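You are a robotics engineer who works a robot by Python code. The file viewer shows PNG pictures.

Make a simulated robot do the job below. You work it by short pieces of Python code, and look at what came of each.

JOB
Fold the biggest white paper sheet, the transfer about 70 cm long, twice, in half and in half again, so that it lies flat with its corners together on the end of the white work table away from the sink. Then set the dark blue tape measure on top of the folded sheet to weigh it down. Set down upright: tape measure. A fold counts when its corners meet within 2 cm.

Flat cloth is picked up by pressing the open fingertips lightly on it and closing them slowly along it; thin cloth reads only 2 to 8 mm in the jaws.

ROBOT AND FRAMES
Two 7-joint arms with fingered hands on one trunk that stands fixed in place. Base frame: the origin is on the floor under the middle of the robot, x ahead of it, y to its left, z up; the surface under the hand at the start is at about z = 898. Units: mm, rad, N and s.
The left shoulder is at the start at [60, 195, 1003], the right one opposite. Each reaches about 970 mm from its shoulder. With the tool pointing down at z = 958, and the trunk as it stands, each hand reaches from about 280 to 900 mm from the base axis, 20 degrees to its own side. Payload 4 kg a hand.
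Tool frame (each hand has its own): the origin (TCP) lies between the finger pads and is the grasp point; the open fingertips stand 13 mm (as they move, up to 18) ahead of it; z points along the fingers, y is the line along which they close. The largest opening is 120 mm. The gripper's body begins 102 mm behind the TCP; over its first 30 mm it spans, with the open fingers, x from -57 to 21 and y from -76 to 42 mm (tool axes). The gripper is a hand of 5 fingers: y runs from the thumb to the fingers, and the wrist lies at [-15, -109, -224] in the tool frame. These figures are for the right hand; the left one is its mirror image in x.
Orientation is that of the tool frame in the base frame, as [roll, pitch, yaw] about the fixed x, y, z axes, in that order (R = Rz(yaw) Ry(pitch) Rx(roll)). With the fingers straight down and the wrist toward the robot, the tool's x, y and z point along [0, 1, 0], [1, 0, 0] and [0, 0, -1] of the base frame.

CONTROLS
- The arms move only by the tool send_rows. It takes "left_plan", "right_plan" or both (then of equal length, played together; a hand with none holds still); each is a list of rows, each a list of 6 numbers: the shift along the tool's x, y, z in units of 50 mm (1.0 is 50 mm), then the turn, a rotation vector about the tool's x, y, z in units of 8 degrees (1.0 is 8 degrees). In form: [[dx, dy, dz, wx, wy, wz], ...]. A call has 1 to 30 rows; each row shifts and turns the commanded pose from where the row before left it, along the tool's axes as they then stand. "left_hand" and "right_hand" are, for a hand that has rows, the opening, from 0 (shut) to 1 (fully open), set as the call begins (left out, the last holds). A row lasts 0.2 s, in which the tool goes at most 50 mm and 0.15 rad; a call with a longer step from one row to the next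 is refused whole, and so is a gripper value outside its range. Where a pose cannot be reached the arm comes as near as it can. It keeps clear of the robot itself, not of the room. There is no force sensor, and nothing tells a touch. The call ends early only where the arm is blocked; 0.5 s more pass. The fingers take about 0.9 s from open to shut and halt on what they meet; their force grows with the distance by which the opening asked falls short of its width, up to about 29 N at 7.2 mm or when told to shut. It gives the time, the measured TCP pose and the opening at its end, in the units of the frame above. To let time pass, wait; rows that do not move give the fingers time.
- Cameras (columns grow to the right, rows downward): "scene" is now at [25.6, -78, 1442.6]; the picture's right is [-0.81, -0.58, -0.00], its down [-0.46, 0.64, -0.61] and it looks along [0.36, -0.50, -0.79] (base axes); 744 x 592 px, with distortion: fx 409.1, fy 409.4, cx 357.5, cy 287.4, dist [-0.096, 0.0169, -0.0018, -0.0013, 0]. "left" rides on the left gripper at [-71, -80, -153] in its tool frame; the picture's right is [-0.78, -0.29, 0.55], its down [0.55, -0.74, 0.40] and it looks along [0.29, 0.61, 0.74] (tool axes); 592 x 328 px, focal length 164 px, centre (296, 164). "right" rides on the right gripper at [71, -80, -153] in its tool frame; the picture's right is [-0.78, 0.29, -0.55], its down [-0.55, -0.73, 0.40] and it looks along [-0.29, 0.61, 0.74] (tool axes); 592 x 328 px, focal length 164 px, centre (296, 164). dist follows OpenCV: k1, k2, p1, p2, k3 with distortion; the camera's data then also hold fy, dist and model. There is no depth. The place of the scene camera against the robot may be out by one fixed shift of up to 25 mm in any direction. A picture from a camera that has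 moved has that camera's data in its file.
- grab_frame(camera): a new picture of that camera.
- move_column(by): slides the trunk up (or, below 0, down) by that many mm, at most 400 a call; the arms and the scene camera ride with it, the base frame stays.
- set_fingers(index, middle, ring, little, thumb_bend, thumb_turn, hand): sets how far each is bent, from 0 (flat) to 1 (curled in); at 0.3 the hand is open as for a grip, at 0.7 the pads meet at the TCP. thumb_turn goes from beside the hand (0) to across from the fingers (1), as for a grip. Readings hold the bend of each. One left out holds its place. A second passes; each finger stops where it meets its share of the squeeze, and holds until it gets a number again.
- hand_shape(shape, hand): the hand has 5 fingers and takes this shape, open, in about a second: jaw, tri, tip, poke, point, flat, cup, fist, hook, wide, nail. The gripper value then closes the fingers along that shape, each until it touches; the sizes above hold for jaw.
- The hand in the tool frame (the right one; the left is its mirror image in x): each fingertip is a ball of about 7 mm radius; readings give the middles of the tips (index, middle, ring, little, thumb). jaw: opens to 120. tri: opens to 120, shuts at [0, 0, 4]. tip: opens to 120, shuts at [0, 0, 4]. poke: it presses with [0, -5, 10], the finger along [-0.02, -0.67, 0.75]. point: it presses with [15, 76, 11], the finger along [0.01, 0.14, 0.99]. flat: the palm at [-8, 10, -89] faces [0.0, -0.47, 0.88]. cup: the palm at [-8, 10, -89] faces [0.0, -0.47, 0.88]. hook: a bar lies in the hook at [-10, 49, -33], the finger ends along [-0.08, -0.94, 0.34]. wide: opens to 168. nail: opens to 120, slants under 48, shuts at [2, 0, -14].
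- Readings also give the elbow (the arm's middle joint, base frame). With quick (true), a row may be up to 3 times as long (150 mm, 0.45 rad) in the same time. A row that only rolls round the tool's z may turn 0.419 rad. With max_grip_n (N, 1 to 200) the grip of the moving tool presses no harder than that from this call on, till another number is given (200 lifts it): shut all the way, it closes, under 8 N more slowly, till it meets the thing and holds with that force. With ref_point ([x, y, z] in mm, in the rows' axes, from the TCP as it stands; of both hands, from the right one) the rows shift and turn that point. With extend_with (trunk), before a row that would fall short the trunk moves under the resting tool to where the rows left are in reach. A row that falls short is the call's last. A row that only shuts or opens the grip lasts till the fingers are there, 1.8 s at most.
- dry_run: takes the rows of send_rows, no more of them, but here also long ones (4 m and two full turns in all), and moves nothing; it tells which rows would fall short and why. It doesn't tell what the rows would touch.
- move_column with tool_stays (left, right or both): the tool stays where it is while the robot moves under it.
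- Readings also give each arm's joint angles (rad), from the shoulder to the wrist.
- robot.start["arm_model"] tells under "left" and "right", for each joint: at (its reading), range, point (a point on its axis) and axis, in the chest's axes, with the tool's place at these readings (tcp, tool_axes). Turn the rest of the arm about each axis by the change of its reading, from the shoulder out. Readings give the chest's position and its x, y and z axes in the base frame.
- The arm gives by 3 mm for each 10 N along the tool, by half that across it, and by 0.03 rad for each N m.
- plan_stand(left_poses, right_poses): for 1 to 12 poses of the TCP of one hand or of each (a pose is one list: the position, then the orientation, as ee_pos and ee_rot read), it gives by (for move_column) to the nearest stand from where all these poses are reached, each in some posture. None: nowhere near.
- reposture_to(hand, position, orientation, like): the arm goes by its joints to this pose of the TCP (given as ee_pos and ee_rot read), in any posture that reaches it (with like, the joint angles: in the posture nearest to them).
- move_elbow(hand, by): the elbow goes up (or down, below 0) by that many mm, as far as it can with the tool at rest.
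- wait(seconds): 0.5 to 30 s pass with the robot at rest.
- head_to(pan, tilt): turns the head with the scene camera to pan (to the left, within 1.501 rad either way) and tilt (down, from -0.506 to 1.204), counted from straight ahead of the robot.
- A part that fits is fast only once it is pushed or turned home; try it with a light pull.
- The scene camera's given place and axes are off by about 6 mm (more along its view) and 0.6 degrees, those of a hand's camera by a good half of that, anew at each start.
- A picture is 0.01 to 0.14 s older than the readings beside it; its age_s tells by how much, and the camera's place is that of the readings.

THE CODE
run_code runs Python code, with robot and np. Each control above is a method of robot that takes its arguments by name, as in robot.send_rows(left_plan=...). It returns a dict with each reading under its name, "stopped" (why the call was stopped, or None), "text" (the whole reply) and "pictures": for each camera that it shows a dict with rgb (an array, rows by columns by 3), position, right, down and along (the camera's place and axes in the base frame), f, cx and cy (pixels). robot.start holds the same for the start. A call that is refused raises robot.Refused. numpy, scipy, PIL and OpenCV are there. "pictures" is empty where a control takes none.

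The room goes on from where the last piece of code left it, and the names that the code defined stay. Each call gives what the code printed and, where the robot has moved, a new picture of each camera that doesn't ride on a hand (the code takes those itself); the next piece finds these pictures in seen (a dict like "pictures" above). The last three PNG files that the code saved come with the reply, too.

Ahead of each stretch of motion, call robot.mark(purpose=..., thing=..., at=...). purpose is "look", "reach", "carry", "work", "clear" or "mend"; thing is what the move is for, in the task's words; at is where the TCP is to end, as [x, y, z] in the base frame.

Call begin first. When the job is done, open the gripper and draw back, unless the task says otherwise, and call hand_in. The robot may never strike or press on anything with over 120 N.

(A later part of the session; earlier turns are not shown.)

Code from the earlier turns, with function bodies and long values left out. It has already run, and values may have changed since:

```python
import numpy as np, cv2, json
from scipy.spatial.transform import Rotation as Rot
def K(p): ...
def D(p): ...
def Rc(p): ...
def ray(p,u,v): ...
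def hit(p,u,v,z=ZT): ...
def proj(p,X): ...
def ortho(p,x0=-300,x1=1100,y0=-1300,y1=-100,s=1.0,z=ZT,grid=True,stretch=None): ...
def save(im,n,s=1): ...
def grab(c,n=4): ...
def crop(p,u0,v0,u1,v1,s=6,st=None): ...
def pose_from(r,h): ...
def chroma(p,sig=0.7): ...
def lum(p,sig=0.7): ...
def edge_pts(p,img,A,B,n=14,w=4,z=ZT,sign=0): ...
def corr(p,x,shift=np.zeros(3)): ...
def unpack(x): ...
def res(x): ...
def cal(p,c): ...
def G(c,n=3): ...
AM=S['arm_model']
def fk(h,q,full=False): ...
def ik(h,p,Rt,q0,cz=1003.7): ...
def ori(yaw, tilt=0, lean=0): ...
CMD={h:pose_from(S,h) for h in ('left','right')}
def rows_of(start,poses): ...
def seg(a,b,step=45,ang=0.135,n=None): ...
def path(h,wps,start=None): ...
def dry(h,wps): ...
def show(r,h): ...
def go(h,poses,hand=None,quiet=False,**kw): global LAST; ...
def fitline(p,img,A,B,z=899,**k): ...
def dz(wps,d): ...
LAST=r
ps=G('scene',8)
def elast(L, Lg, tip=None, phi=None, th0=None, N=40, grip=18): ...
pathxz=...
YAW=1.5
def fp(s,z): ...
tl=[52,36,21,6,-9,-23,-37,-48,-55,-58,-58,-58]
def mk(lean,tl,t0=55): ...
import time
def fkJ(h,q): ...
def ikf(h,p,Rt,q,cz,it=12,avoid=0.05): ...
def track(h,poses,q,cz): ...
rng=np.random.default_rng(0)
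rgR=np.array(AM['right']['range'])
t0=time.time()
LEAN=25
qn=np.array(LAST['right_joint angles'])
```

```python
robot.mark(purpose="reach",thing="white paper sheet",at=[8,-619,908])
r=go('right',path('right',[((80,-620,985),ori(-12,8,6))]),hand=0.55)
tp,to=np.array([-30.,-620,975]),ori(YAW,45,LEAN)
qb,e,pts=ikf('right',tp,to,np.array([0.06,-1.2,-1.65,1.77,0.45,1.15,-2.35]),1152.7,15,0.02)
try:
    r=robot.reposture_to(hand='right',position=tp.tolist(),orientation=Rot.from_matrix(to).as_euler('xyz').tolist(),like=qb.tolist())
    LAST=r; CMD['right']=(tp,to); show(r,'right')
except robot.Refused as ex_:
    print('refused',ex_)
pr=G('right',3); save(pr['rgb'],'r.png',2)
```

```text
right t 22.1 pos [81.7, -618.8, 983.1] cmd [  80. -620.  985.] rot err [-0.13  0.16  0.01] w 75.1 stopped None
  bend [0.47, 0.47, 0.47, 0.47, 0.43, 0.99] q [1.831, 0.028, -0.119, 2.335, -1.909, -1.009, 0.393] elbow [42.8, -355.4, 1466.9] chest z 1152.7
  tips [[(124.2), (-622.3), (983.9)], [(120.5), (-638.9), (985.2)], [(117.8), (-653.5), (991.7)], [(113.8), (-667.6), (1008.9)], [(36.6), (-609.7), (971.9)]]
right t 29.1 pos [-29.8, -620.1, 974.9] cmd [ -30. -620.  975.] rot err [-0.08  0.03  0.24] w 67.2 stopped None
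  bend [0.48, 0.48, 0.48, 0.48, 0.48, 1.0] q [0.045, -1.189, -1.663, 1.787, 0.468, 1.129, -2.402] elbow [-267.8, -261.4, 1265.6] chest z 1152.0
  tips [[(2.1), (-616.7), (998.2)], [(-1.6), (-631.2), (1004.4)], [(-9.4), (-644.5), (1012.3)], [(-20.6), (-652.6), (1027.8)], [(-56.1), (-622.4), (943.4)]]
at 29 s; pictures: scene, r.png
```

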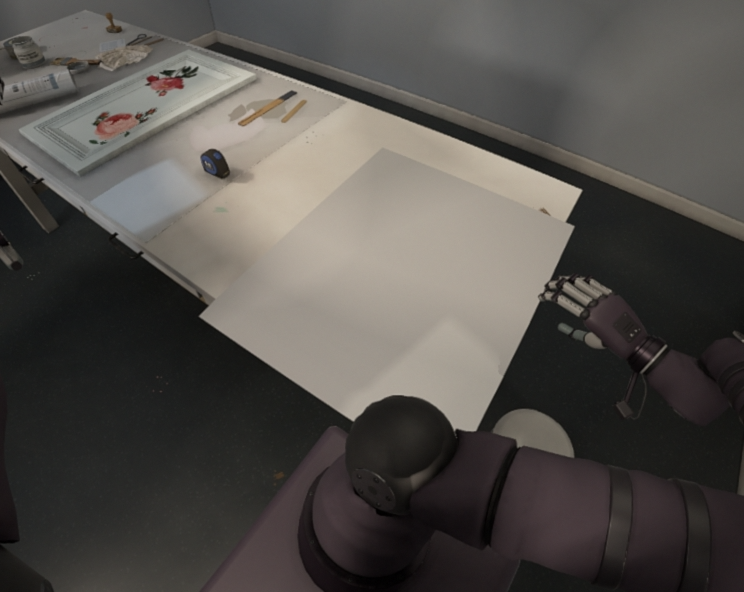

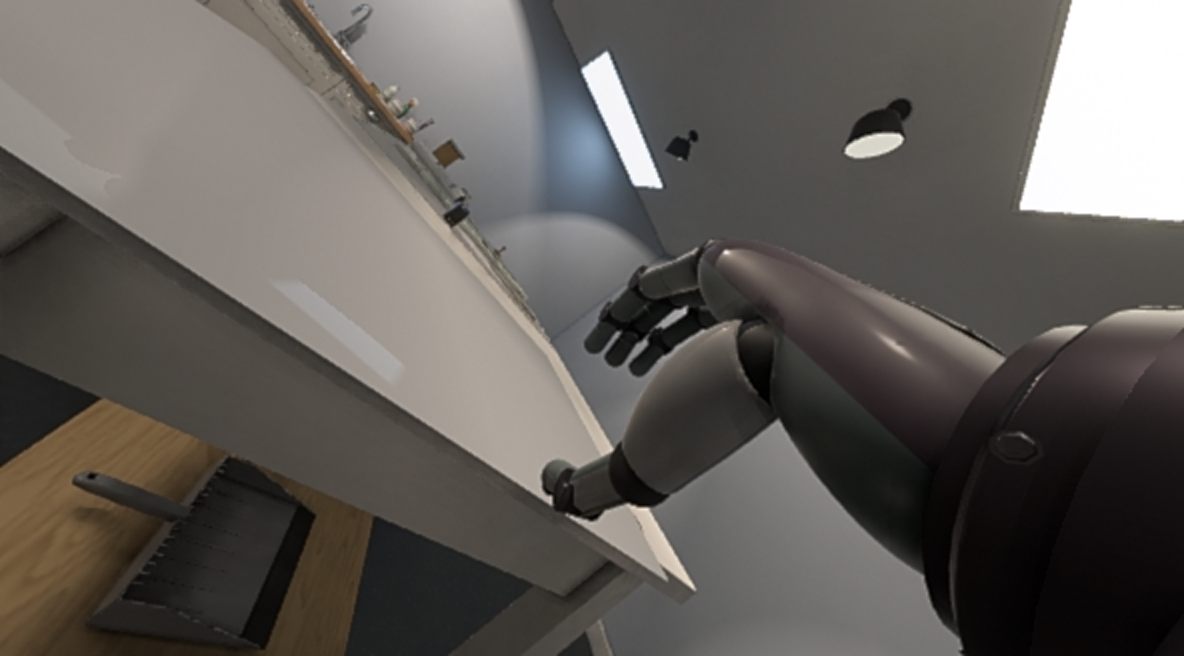

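```python
ps=G('scene',6); pr=G('right',6)
def line2(X):
    c=X.mean(0); u,s,vt=np.linalg.svd(X-c); return c,vt[0]
def inter(l1,l2):
    t=np.linalg.solve(np.c_[l1[1],-l2[1]],l2[0]-l1[0]); return l1[0]+t[0]*l1[1]
Ls={'left':line2(fitline(ps,lum(ps),(-10,-420),(0,-650),n=8)),'near':line2(fitline(ps,lum(ps),(200,-264),(520,-256),n=8)),
    'right':line2(fitline(ps,chroma(ps),(546,-330),(563,-930),n=12)),'far':line2(fitline(ps,chroma(ps),(120,-964),(540,-955),n=12))}
print(Ls)
for a,b in [('left','near'),('near','right'),('right','far'),('far','left')]: print(a,b,inter(Ls[a],Ls[b]).round(1))
im=crop(ps,500,180,660,400,5)
pp,RR=pose_from(LAST,'right')
for t in LAST['right_fingertips']:
    uv=proj(ps,pp+RR@np.array(t))[0]; cv2.circle(im,(int((uv[0]-500+.5)*5),int((uv[1]-180+.5)*5)),4,(255,0,0),-1)
for y in range(-1100,-400,50):
    uv=proj(ps,(27,y,898))[0]; cv2.circle(im,(int((uv[0]-500+.5)*5),int((uv[1]-180+.5)*5)),2,(0,0,255),-1)
save(im,'s.png')
im=crop(pr,0,40,380,328,3,(20,200))
c,d=Ls['left']
for y in range(-960,-400,30):
    x=c[0]+(y-c[1])*d[0]/d[1]
    for z,col in ((899,(255,0,0)),):
        uv=proj(pr,(x,y,z))[0]; cv2.circle(im,(int((uv[0]+.5)*3),int((uv[1]-40+.5)*3)),2,col,-1)
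for y in range(-1120,-970,30):
    uv=proj(pr,(27,y,898))[0]; cv2.circle(im,(int((uv[0]+.5)*3),int((uv[1]-40+.5)*3)),2,(0,0,255),-1)
save(im,'r.png')
appr=[((-22,-620,912),ori(YAW,55,LEAN)),((8,-619,908),ori(YAW,55,LEAN))]
fold=[(fp(s,z),ori(YAW,t,LEAN)) for (s,z),t in zip(pathxz,tl)]
r=dry('right',appr+fold)
```

```text
{'left': (array([  -7.7073, -535.1605]), array([-0.0248,  0.9997])), 'near': (array([ 359.6264, -258.0124]), array([0.9996, 0.0292])), 'right': (array([ 555.7234, -630.282 ]), array([-0.0244,  0.9997])), 'far': (array([ 330.4634, -961.1677]), array([0.9999, 0.0171]))}
left near [ -14.3 -268.9]
near right [ 546.5 -252.6]
right far [ 563.7 -957.2]
far left [   3.  -966.8]
every row is in reach
right fingertips at the last pose, as now bent (base frame): [[551.0, -602.0, 896.0], [559.0, -617.0, 900.0], [568.0, -630.0, 905.0], [586.0, -636.0, 914.0], [511.0, -608.0, 967.0]]
at 29 s; pictures: scene, s.png, r.png
```

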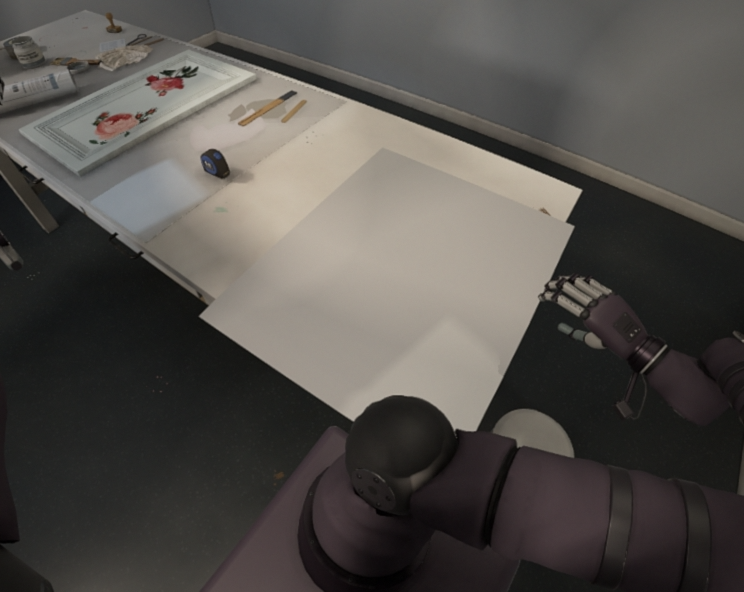

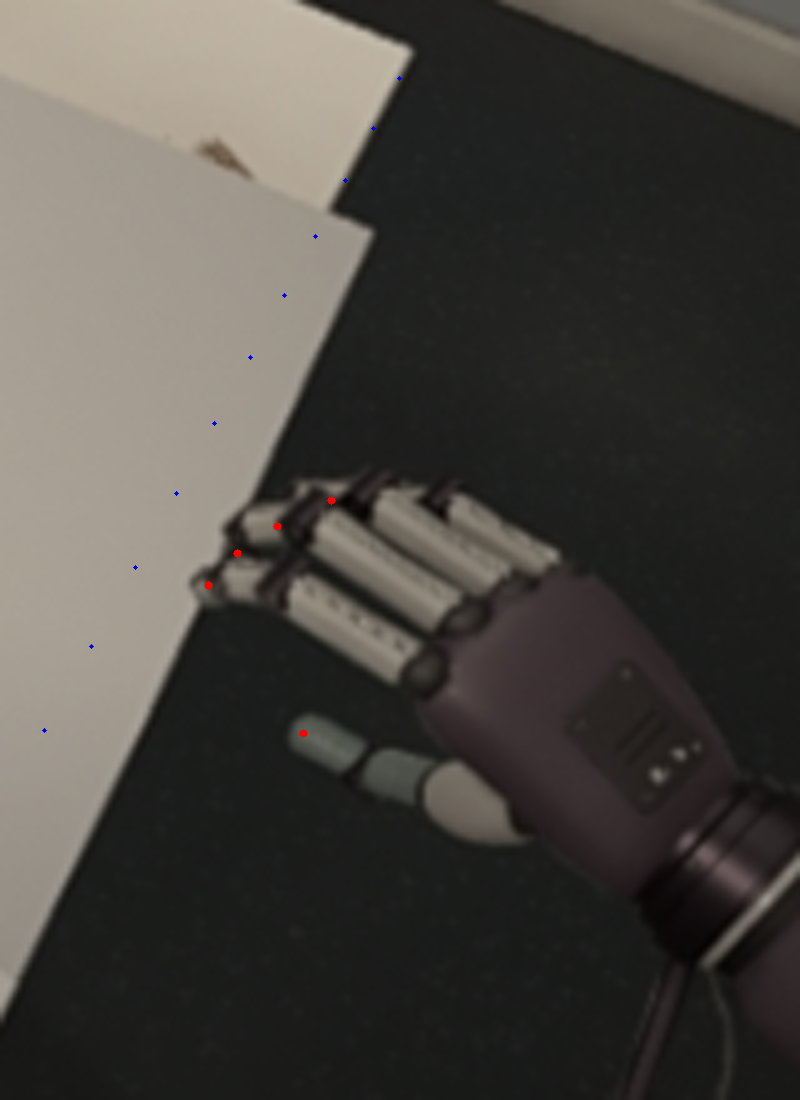

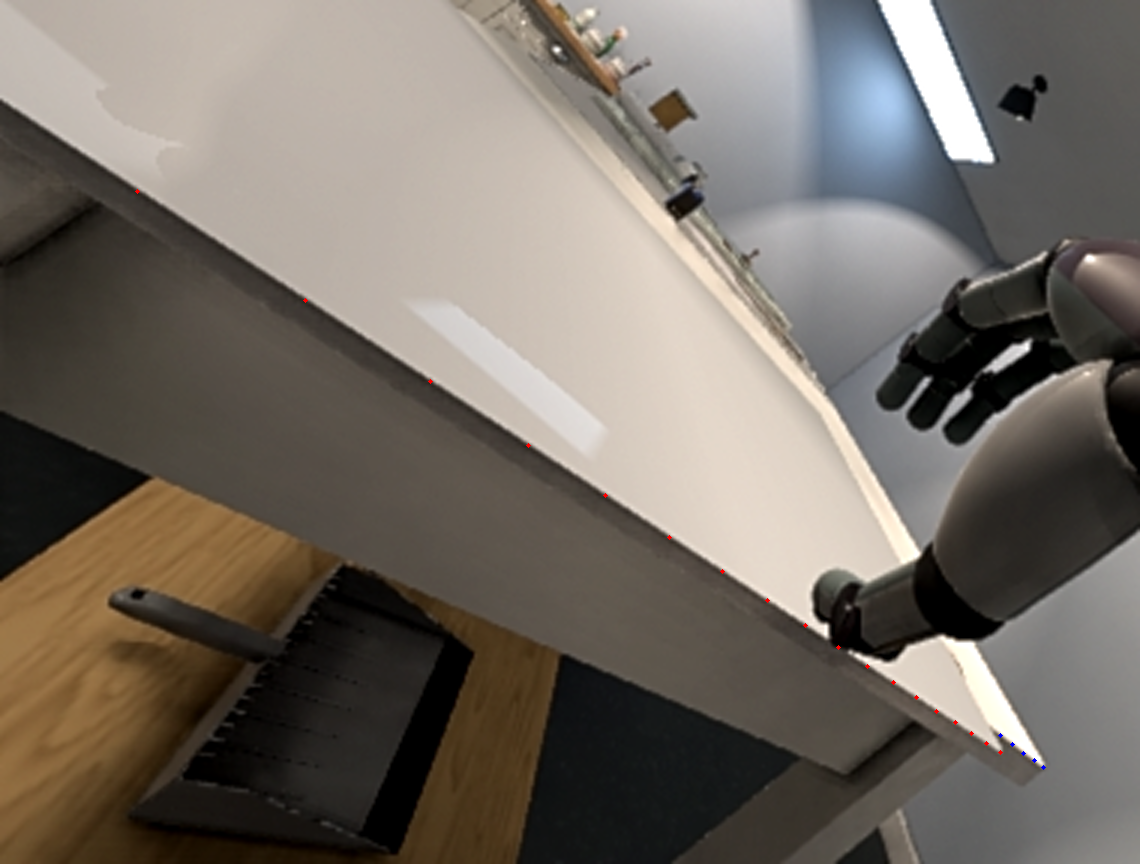

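```python
YAW=1.35
o=ori(YAW,55,LEAN)
robot.mark(purpose="reach",thing="white paper sheet",at=[9,-615,907])
r=go('right',path('right',[((-24,-616,918),o,30),((-8,-615,908),o,20),((9,-615,907),o,10)]))
r=go('right',[CMD['right']]*1,hand=0.0,max_grip_n=10)
pr=G('right',3); save(crop(pr,150,60,450,328,4),'r.png'); ps=G('scene',3); save(crop(ps,460,220,660,420,5),'s.png')
```

```text
right t 30.5 pos [9.2, -615.6, 906.5] cmd [   9. -615.  907.] rot err [0.01 0.21 0.06] w 67.2 stopped None
  bend [0.48, 0.48, 0.48, 0.48, 0.48, 1.0] q [-0.133, -1.326, -1.861, 1.716, 0.557, 1.182, -2.58] elbow [-275.4, -295.9, 1195.0] chest z 1156.1
  tips [[(36.6), (-612.3), (935.0)], [(31.9), (-626.8), (940.3)], [(22.9), (-640.2), (946.7)], [(9.2), (-648.3), (960.1)], [(-11.3), (-617.8), (871.0)]]
right t 33.7 pos [8.9, -615.6, 906.7] cmd [   9. -615.  907.] rot err [0.06 0.24 0.11] w 0.1 stopped None
  bend [0.71, 0.71, 0.71, 0.72, 0.7, 1.0] q [-0.131, -1.326, -1.861, 1.716, 0.555, 1.182, -2.58] elbow [-275.4, -295.9, 1195.0] chest z 1156.1
  tips [[(16.1), (-611.5), (903.7)], [(10.5), (-627.3), (908.3)], [(-0.6), (-640.2), (912.6)], [(-13.6), (-648.3), (926.6)], [(6.4), (-616.8), (896.1)]]
at 34 s; pictures: scene, r.png, s.png
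```

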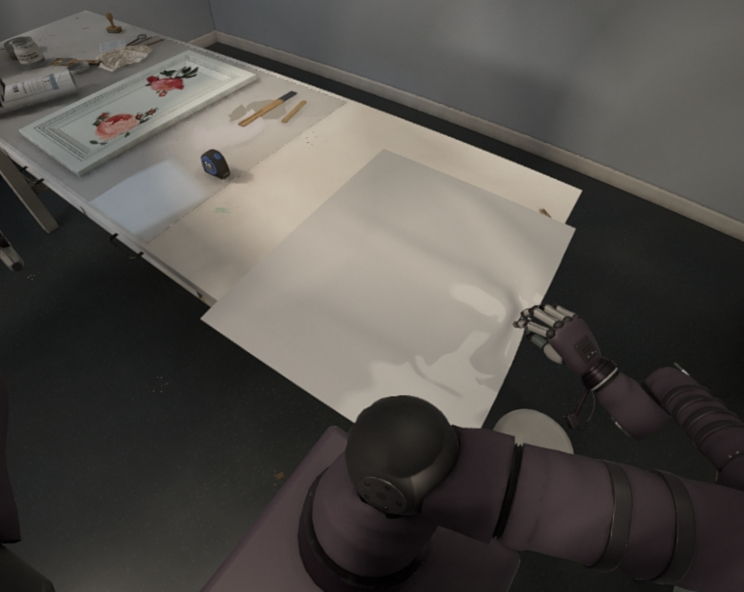

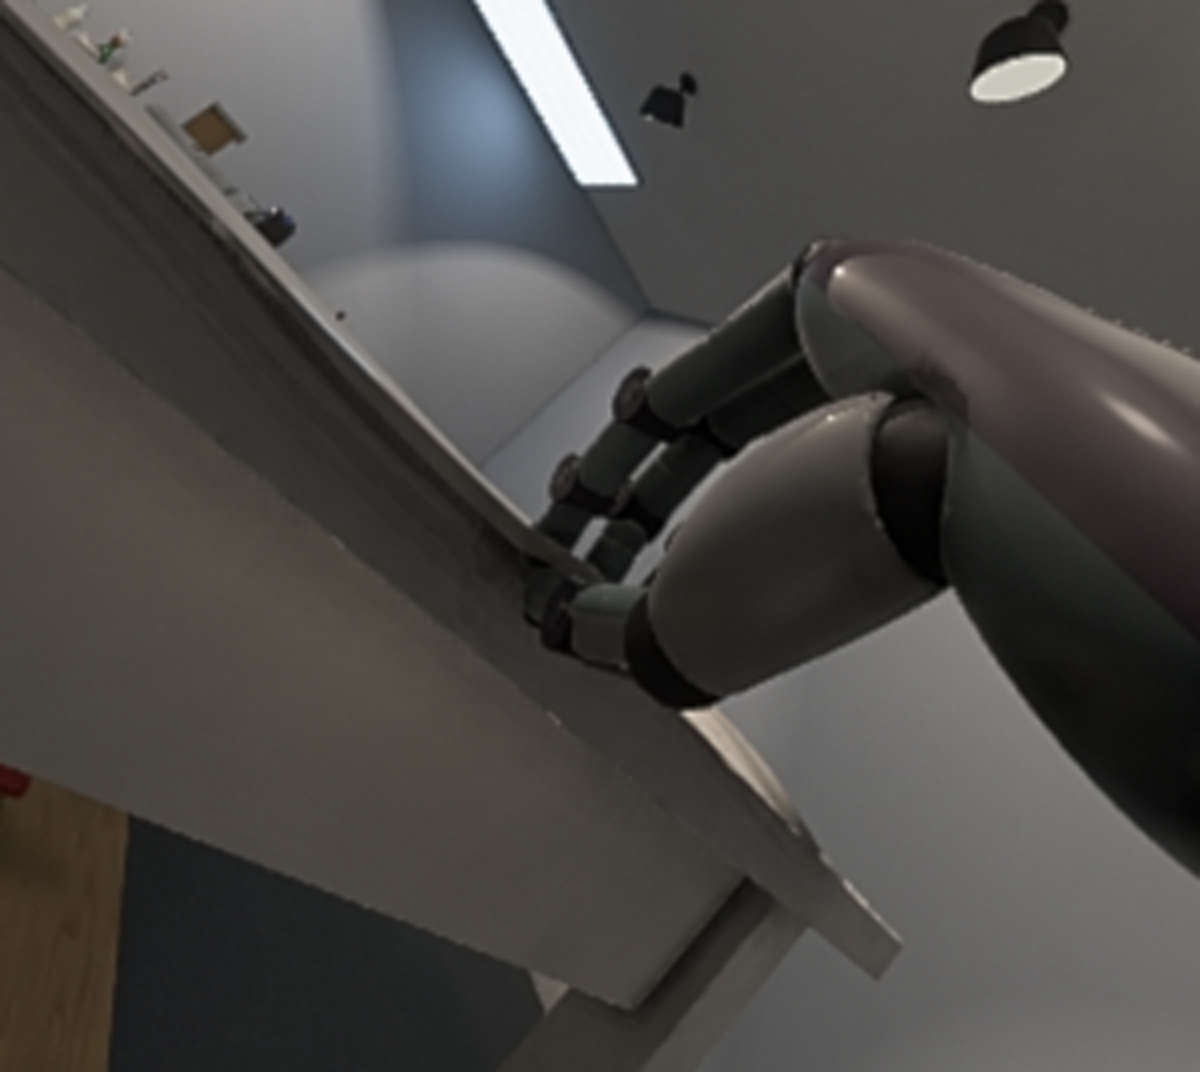

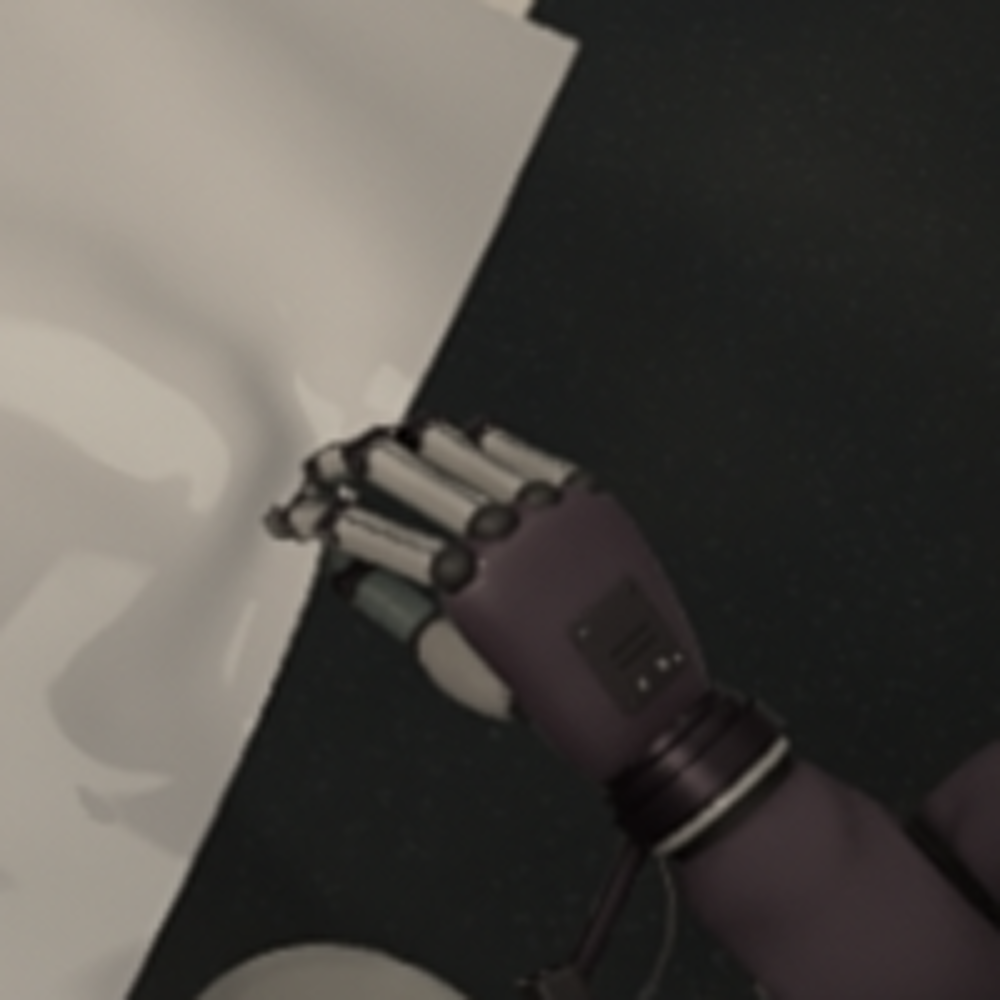

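```python
ex=np.array([np.cos(np.radians(YAW)),np.sin(np.radians(YAW))])
E_=np.array([9,-615.])+545*ex   # TCP line: where the pinch would be over the far-side edge
robot.mark(purpose="work",thing="white paper sheet",at=[535,-603,934])
W=[(fp(-541,22),ori(YAW,55,LEAN),15),(fp(-533,45),ori(YAW,52,LEAN),25),(fp(-510,95),ori(YAW,37,LEAN),30),(fp(-470,150),ori(YAW,22,LEAN),35)]
r=go('right',path('right',W))
pr=G('right',2); save(pr['rgb'],'r.png',2); pl=G('left',2); save(pl['rgb'],'l.png',2); ps=G('scene',2); save(crop(ps,160,100,700,480,2),'s.png')
```

```text
right t 36.0 pos [83.6, -614.0, 1047.6] cmd [  84.  -613.2 1049. ] rot err [ 0.09 -0.11  0.2 ] w 0.1 stopped None
  bend [0.7, 0.71, 0.71, 0.72, 0.7, 1.0] q [0.325, -0.604, -1.292, 2.107, 0.803, 0.826, -2.482] elbow [-135.6, -270.6, 1441.7] chest z 1152.3
  tips [[(89.3), (-610.0), (1040.5)], [(86.2), (-627.8), (1048.0)], [(78.9), (-638.4), (1058.1)], [(75.5), (-646.2), (1077.1)], [(78.9), (-615.1), (1041.6)]]
at 37 s; pictures: scene, r.png, l.png, s.png
```

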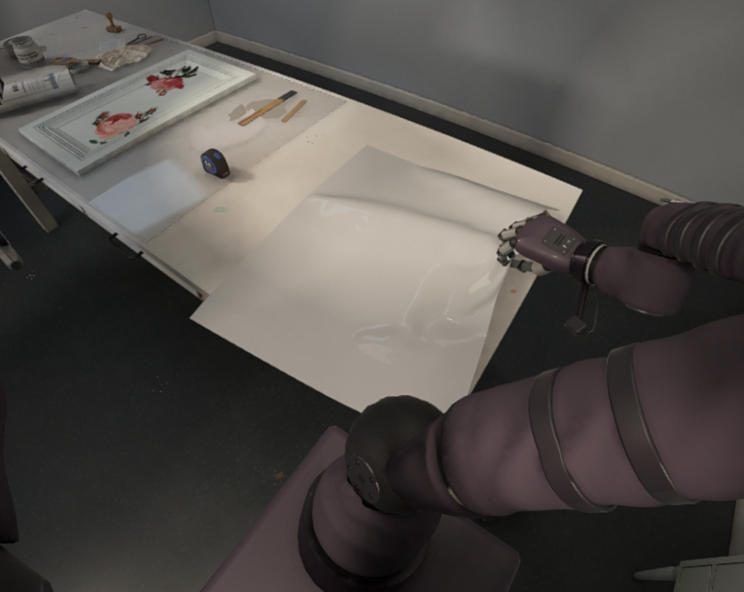

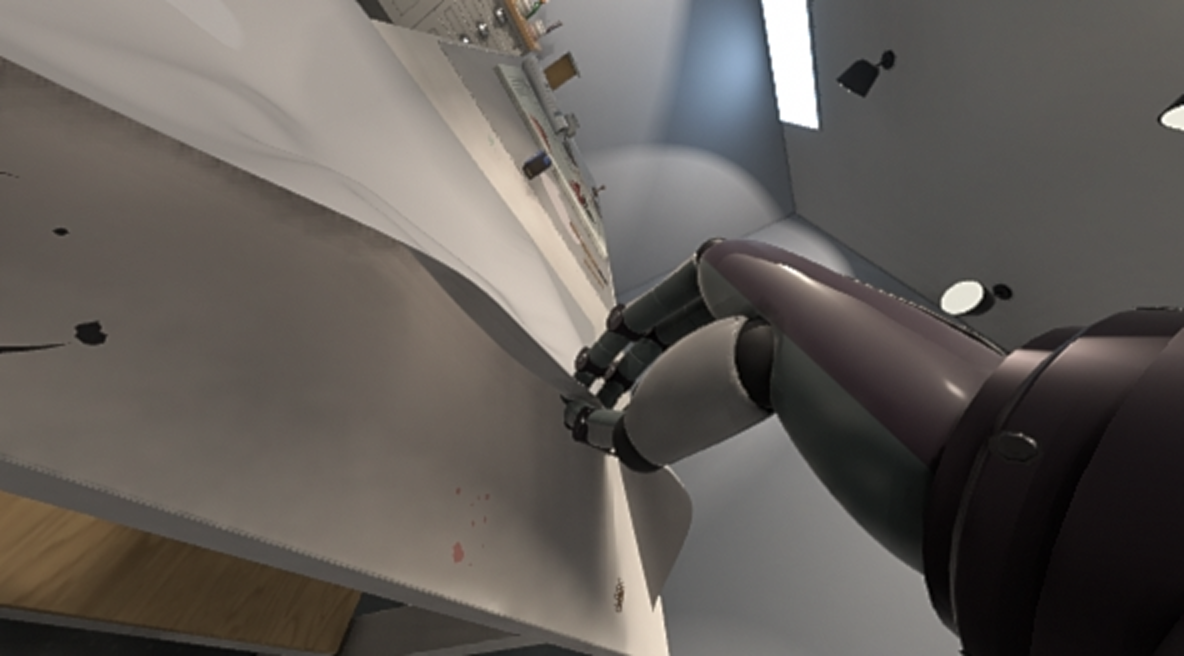

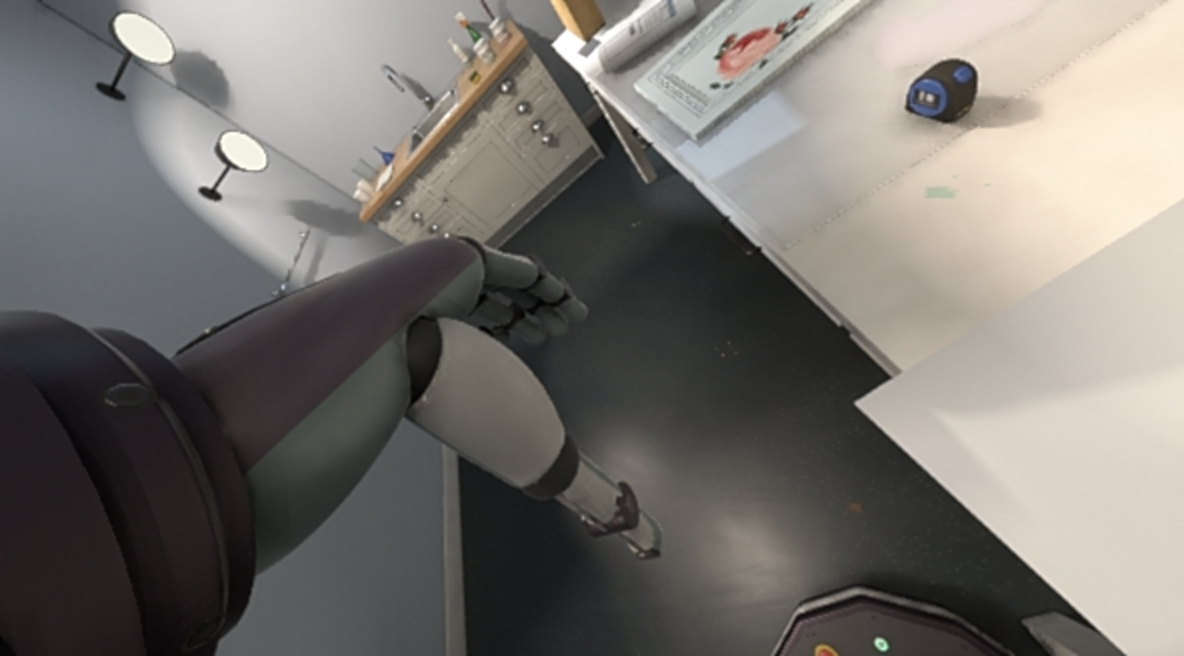

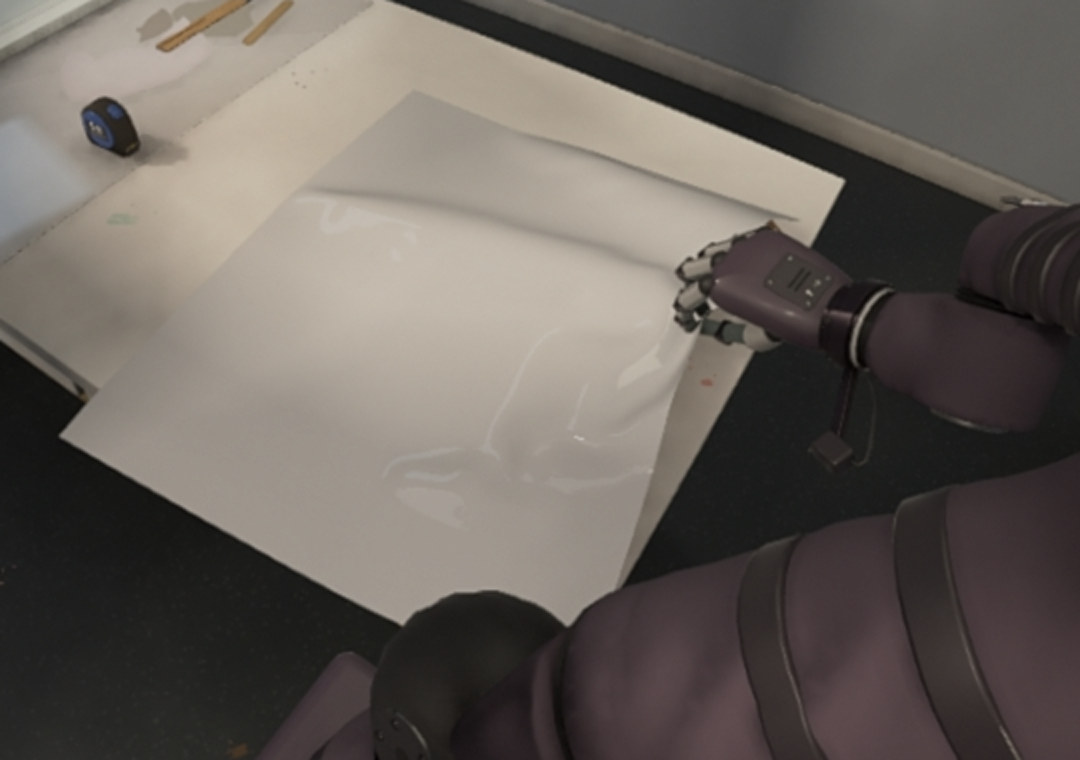

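```python
def tri(*obs_):
    A=np.zeros((3,3)); b=np.zeros(3)
    for p,uv in obs_:
        d=ray(p,*uv); M=np.eye(3)-np.outer(d,d); A+=M; b+=M@np.array(p['position'])
    X=np.linalg.solve(A,b); return X.round(1),[np.round(proj(p,X)[0]-uv,1).tolist() for p,uv in obs_]
ps=G('scene',6); pr=G('right',6); pl=G('left',6)
print('B',tri((ps,(190.3,318)),(pl,(427,201.5))))
print('D',tri((ps,(559,209.5)),(pr,(326,304))))
print('C',hit(ps,367.5,145,899))
save(ortho(ps,-100,800,-1150,-150,1,z=899,stretch=(90,210)),'o.png')
save(crop(pr,150,100,400,328,4,(40,220)),'r.png')
print(LAST['clock'])
```

```text
B (array([ 561.3, -242.6,  887.4]), [[-0.0, 0.1], [0.1, -0.0]])
D (array([  53.3, -922.3,  959.8]), [[-0.0, 0.0], [0.0, 0.0]])
C [ 604.047  -937.3784  899.    ]
36.0
at 37 s; pictures: o.png, r.png
```

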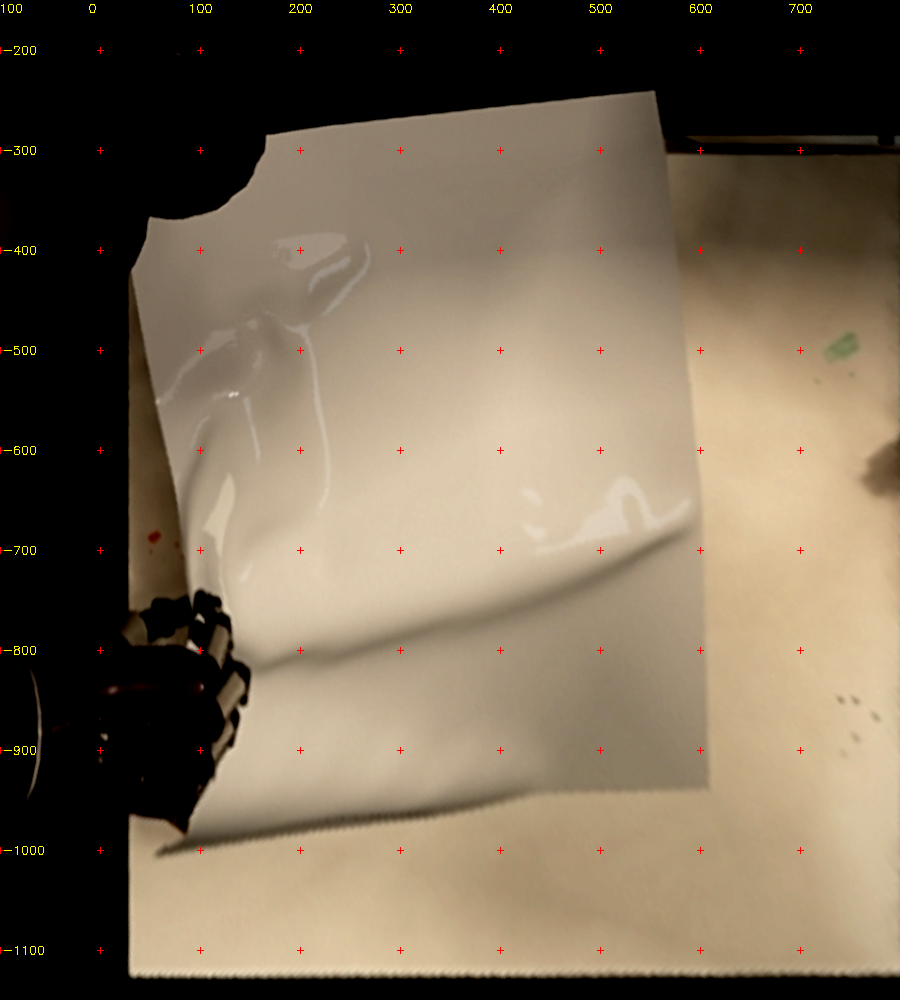

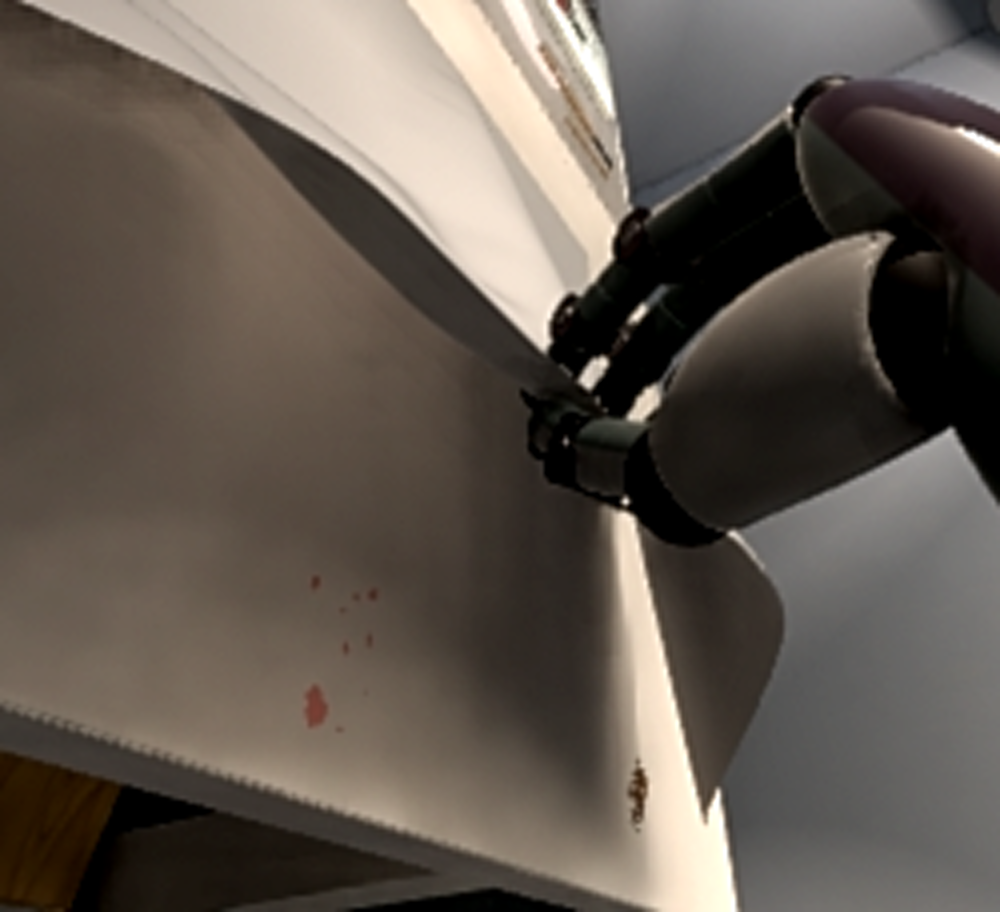

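```python
ol=ori(-70,1.4)
W=[((530,-400,975),ori(-64,1.4)),((525,-430,922),ol,35),((525,-430,911),ol,11),((525,-430,907),ol,4)]
d=robot.dry_run(left_plan=rows_of(CMD['left'],[w[:2] for w in W])); print(d['text'])
if 'every row' in d['text']:
    robot.mark(purpose="reach",thing="white paper sheet",at=[525,-430,907])
    r=go('left',path('left',W))
    robot.mark(purpose="work",thing="white paper sheet",at=[535,-595,934])
    YAW=3.5; ex=np.array([np.cos(np.radians(YAW)),np.sin(np.radians(YAW))]); E_=np.array([585,-588.])
    W=[(fp(-460,185),ori(YAW,6,LEAN),30),(fp(-400,205),ori(YAW,-12,LEAN),30)]
    r=go('right',path('right',W))
pr=G('right',1); save(pr['rgb'],'r.png',2); pl=G('left',1); save(pl['rgb'],'l.png',2); ps=G('scene',1); save(crop(ps,160,100,700,480,2),'s.png')
```

```text
every row is in reach
left fingertips at the last pose, as now bent (base frame): [[542.0, -494.0, 905.0], [558.0, -488.0, 905.0], [574.0, -483.0, 910.0], [588.0, -478.0, 928.0], [502.0, -366.0, 905.0]]
left t 40.0 pos [525.0, -428.9, 909.8] cmd [ 525. -430.  907.] rot err [-0.12  0.23 -0.05] w 119.6 stopped None
  bend [0.3, 0.3, 0.3, 0.3, 0.3, 0.97] q [-0.96, 1.433, -0.089, 0.862, 0.157, 0.489, -0.426] elbow [265.0, -72.2, 1264.3] chest z 1152.7
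  tips [[(542.9), (-494.4), (905.7)], [(558.3), (-487.2), (906.4)], [(575.3), (-481.9), (911.4)], [(589.0), (-478.1), (929.8)], [(502.5), (-365.5), (907.2)]]
right t 41.7 pos [186.2, -612.8, 1105.0] cmd [ 185.7 -612.4 1104. ] rot err [ 0.14 -0.04  0.04] w 0.1 stopped None
  bend [0.7, 0.71, 0.71, 0.72, 0.7, 1.0] q [1.086, -0.379, -0.012, 2.166, 0.265, 0.55, -1.602] elbow [14.4, -232.2, 1504.1] chest z 1152.9
  tips [[(186.2), (-608.8), (1095.9)], [(189.2), (-626.5), (1104.0)], [(189.2), (-637.0), (1116.6)], [(197.4), (-644.2), (1134.3)], [(179.0), (-614.2), (1102.6)]]
at 42 s; pictures: scene, r.png, l.png, s.png
```

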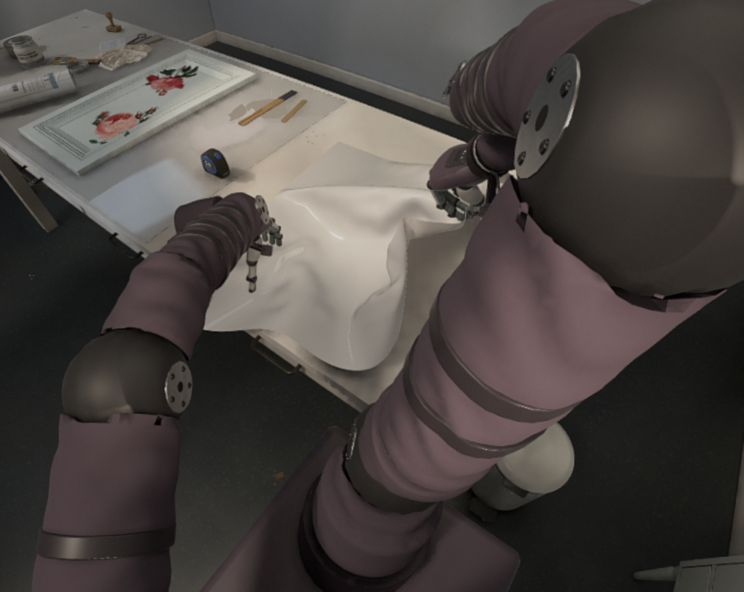

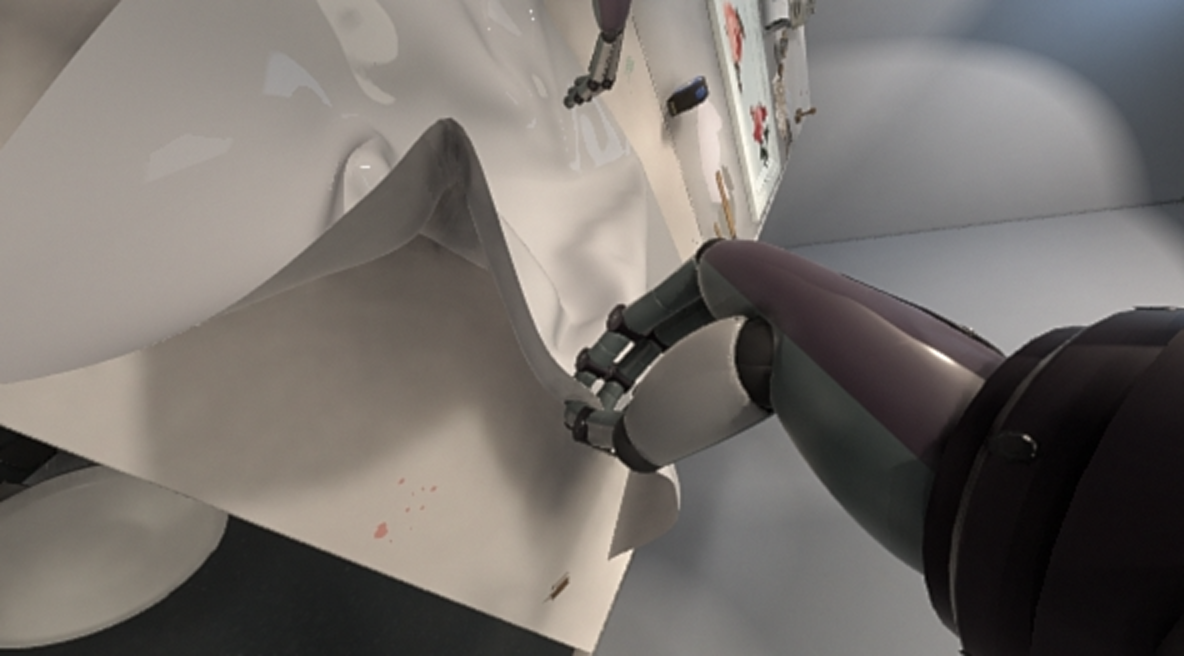

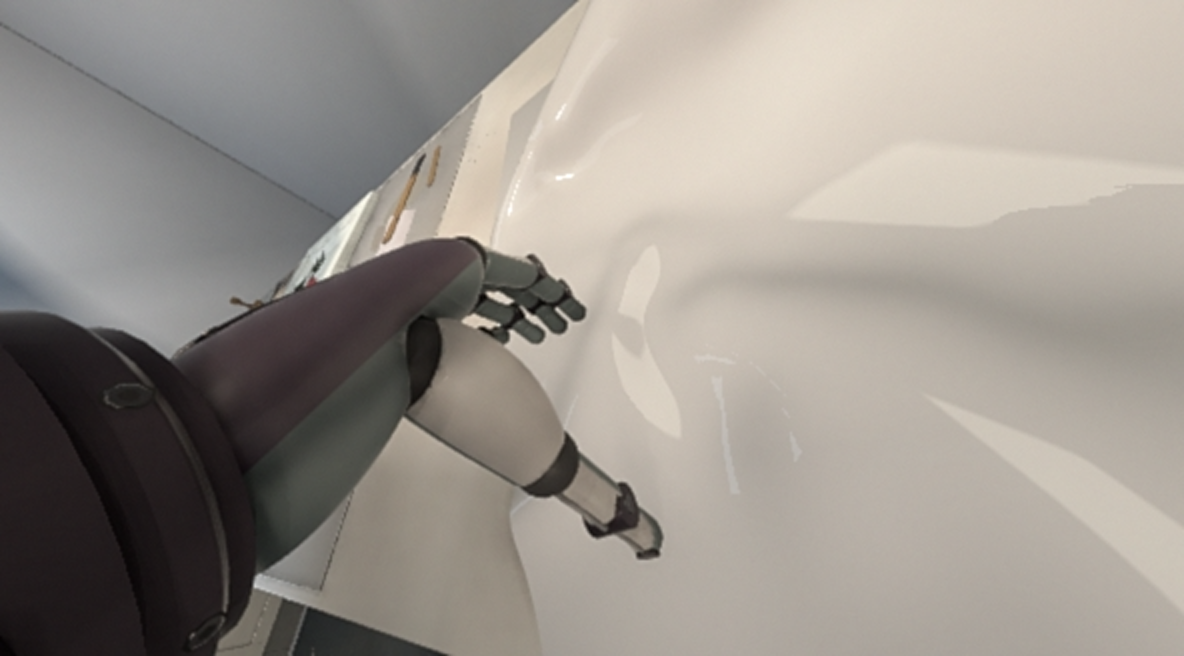

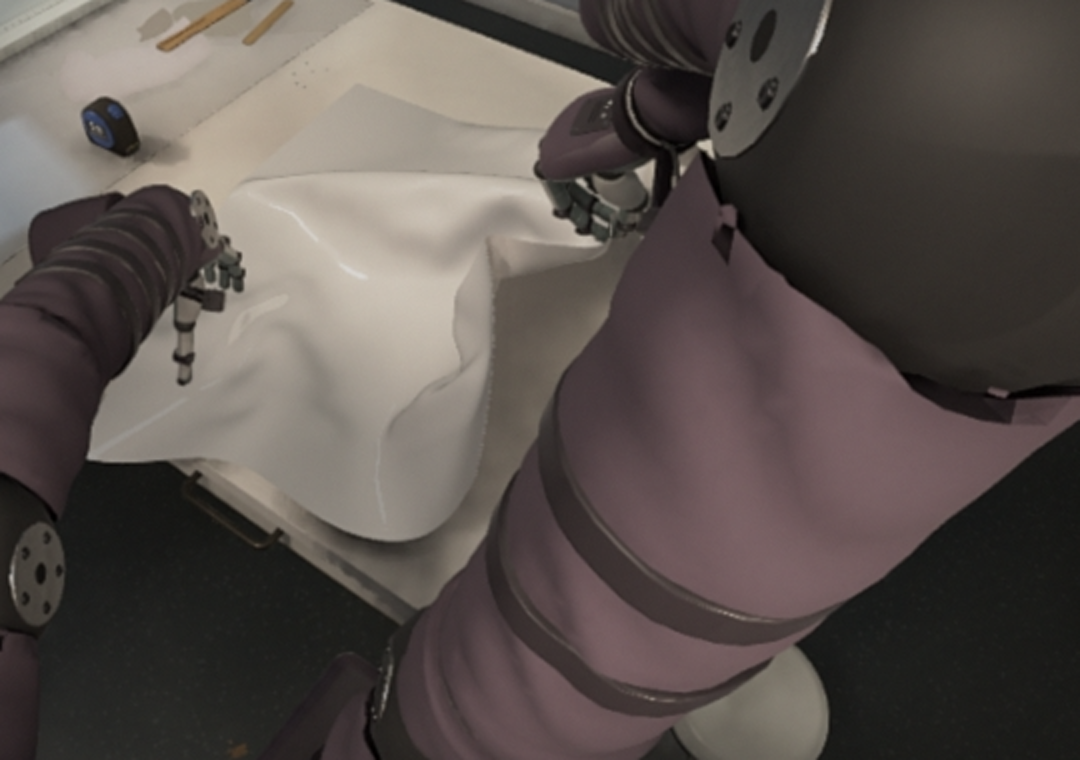

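```python
CR={'scene':ps,'left':pl,'right':pr}
robot.mark(purpose="mend",thing="white paper sheet",at=[80,-616,1050])
W=[((130,-616,1100),ori(YAW,10,LEAN),30),((82,-616,1050),ori(YAW,35,LEAN),30)]
r=go('right',path('right',W))
pr=G('right',1); save(pr['rgb'],'r.png',2); pl=G('left',1); save(pl['rgb'],'l.png',2); ps=G('scene',1); save(crop(ps,160,100,700,480,2),'s.png')
```

```text
right t 44.6 pos [84.4, -615.2, 1048.7] cmd [  82. -616. 1050.] rot err [ 0.31  0.06 -0.12] w 0.1 stopped None
  bend [0.71, 0.71, 0.71, 0.72, 0.7, 1.0] q [0.154, -0.71, -1.51, 2.03, 0.846, 0.995, -2.546] elbow [-170.4, -290.7, 1402.2] chest z 1153.2
  tips [[(90.8), (-611.2), (1042.8)], [(87.4), (-628.9), (1049.6)], [(78.5), (-640.0), (1057.8)], [(71.4), (-648.1), (1075.6)], [(80.0), (-616.4), (1041.3)]]
at 45 s; pictures: scene, r.png, l.png, s.png
```

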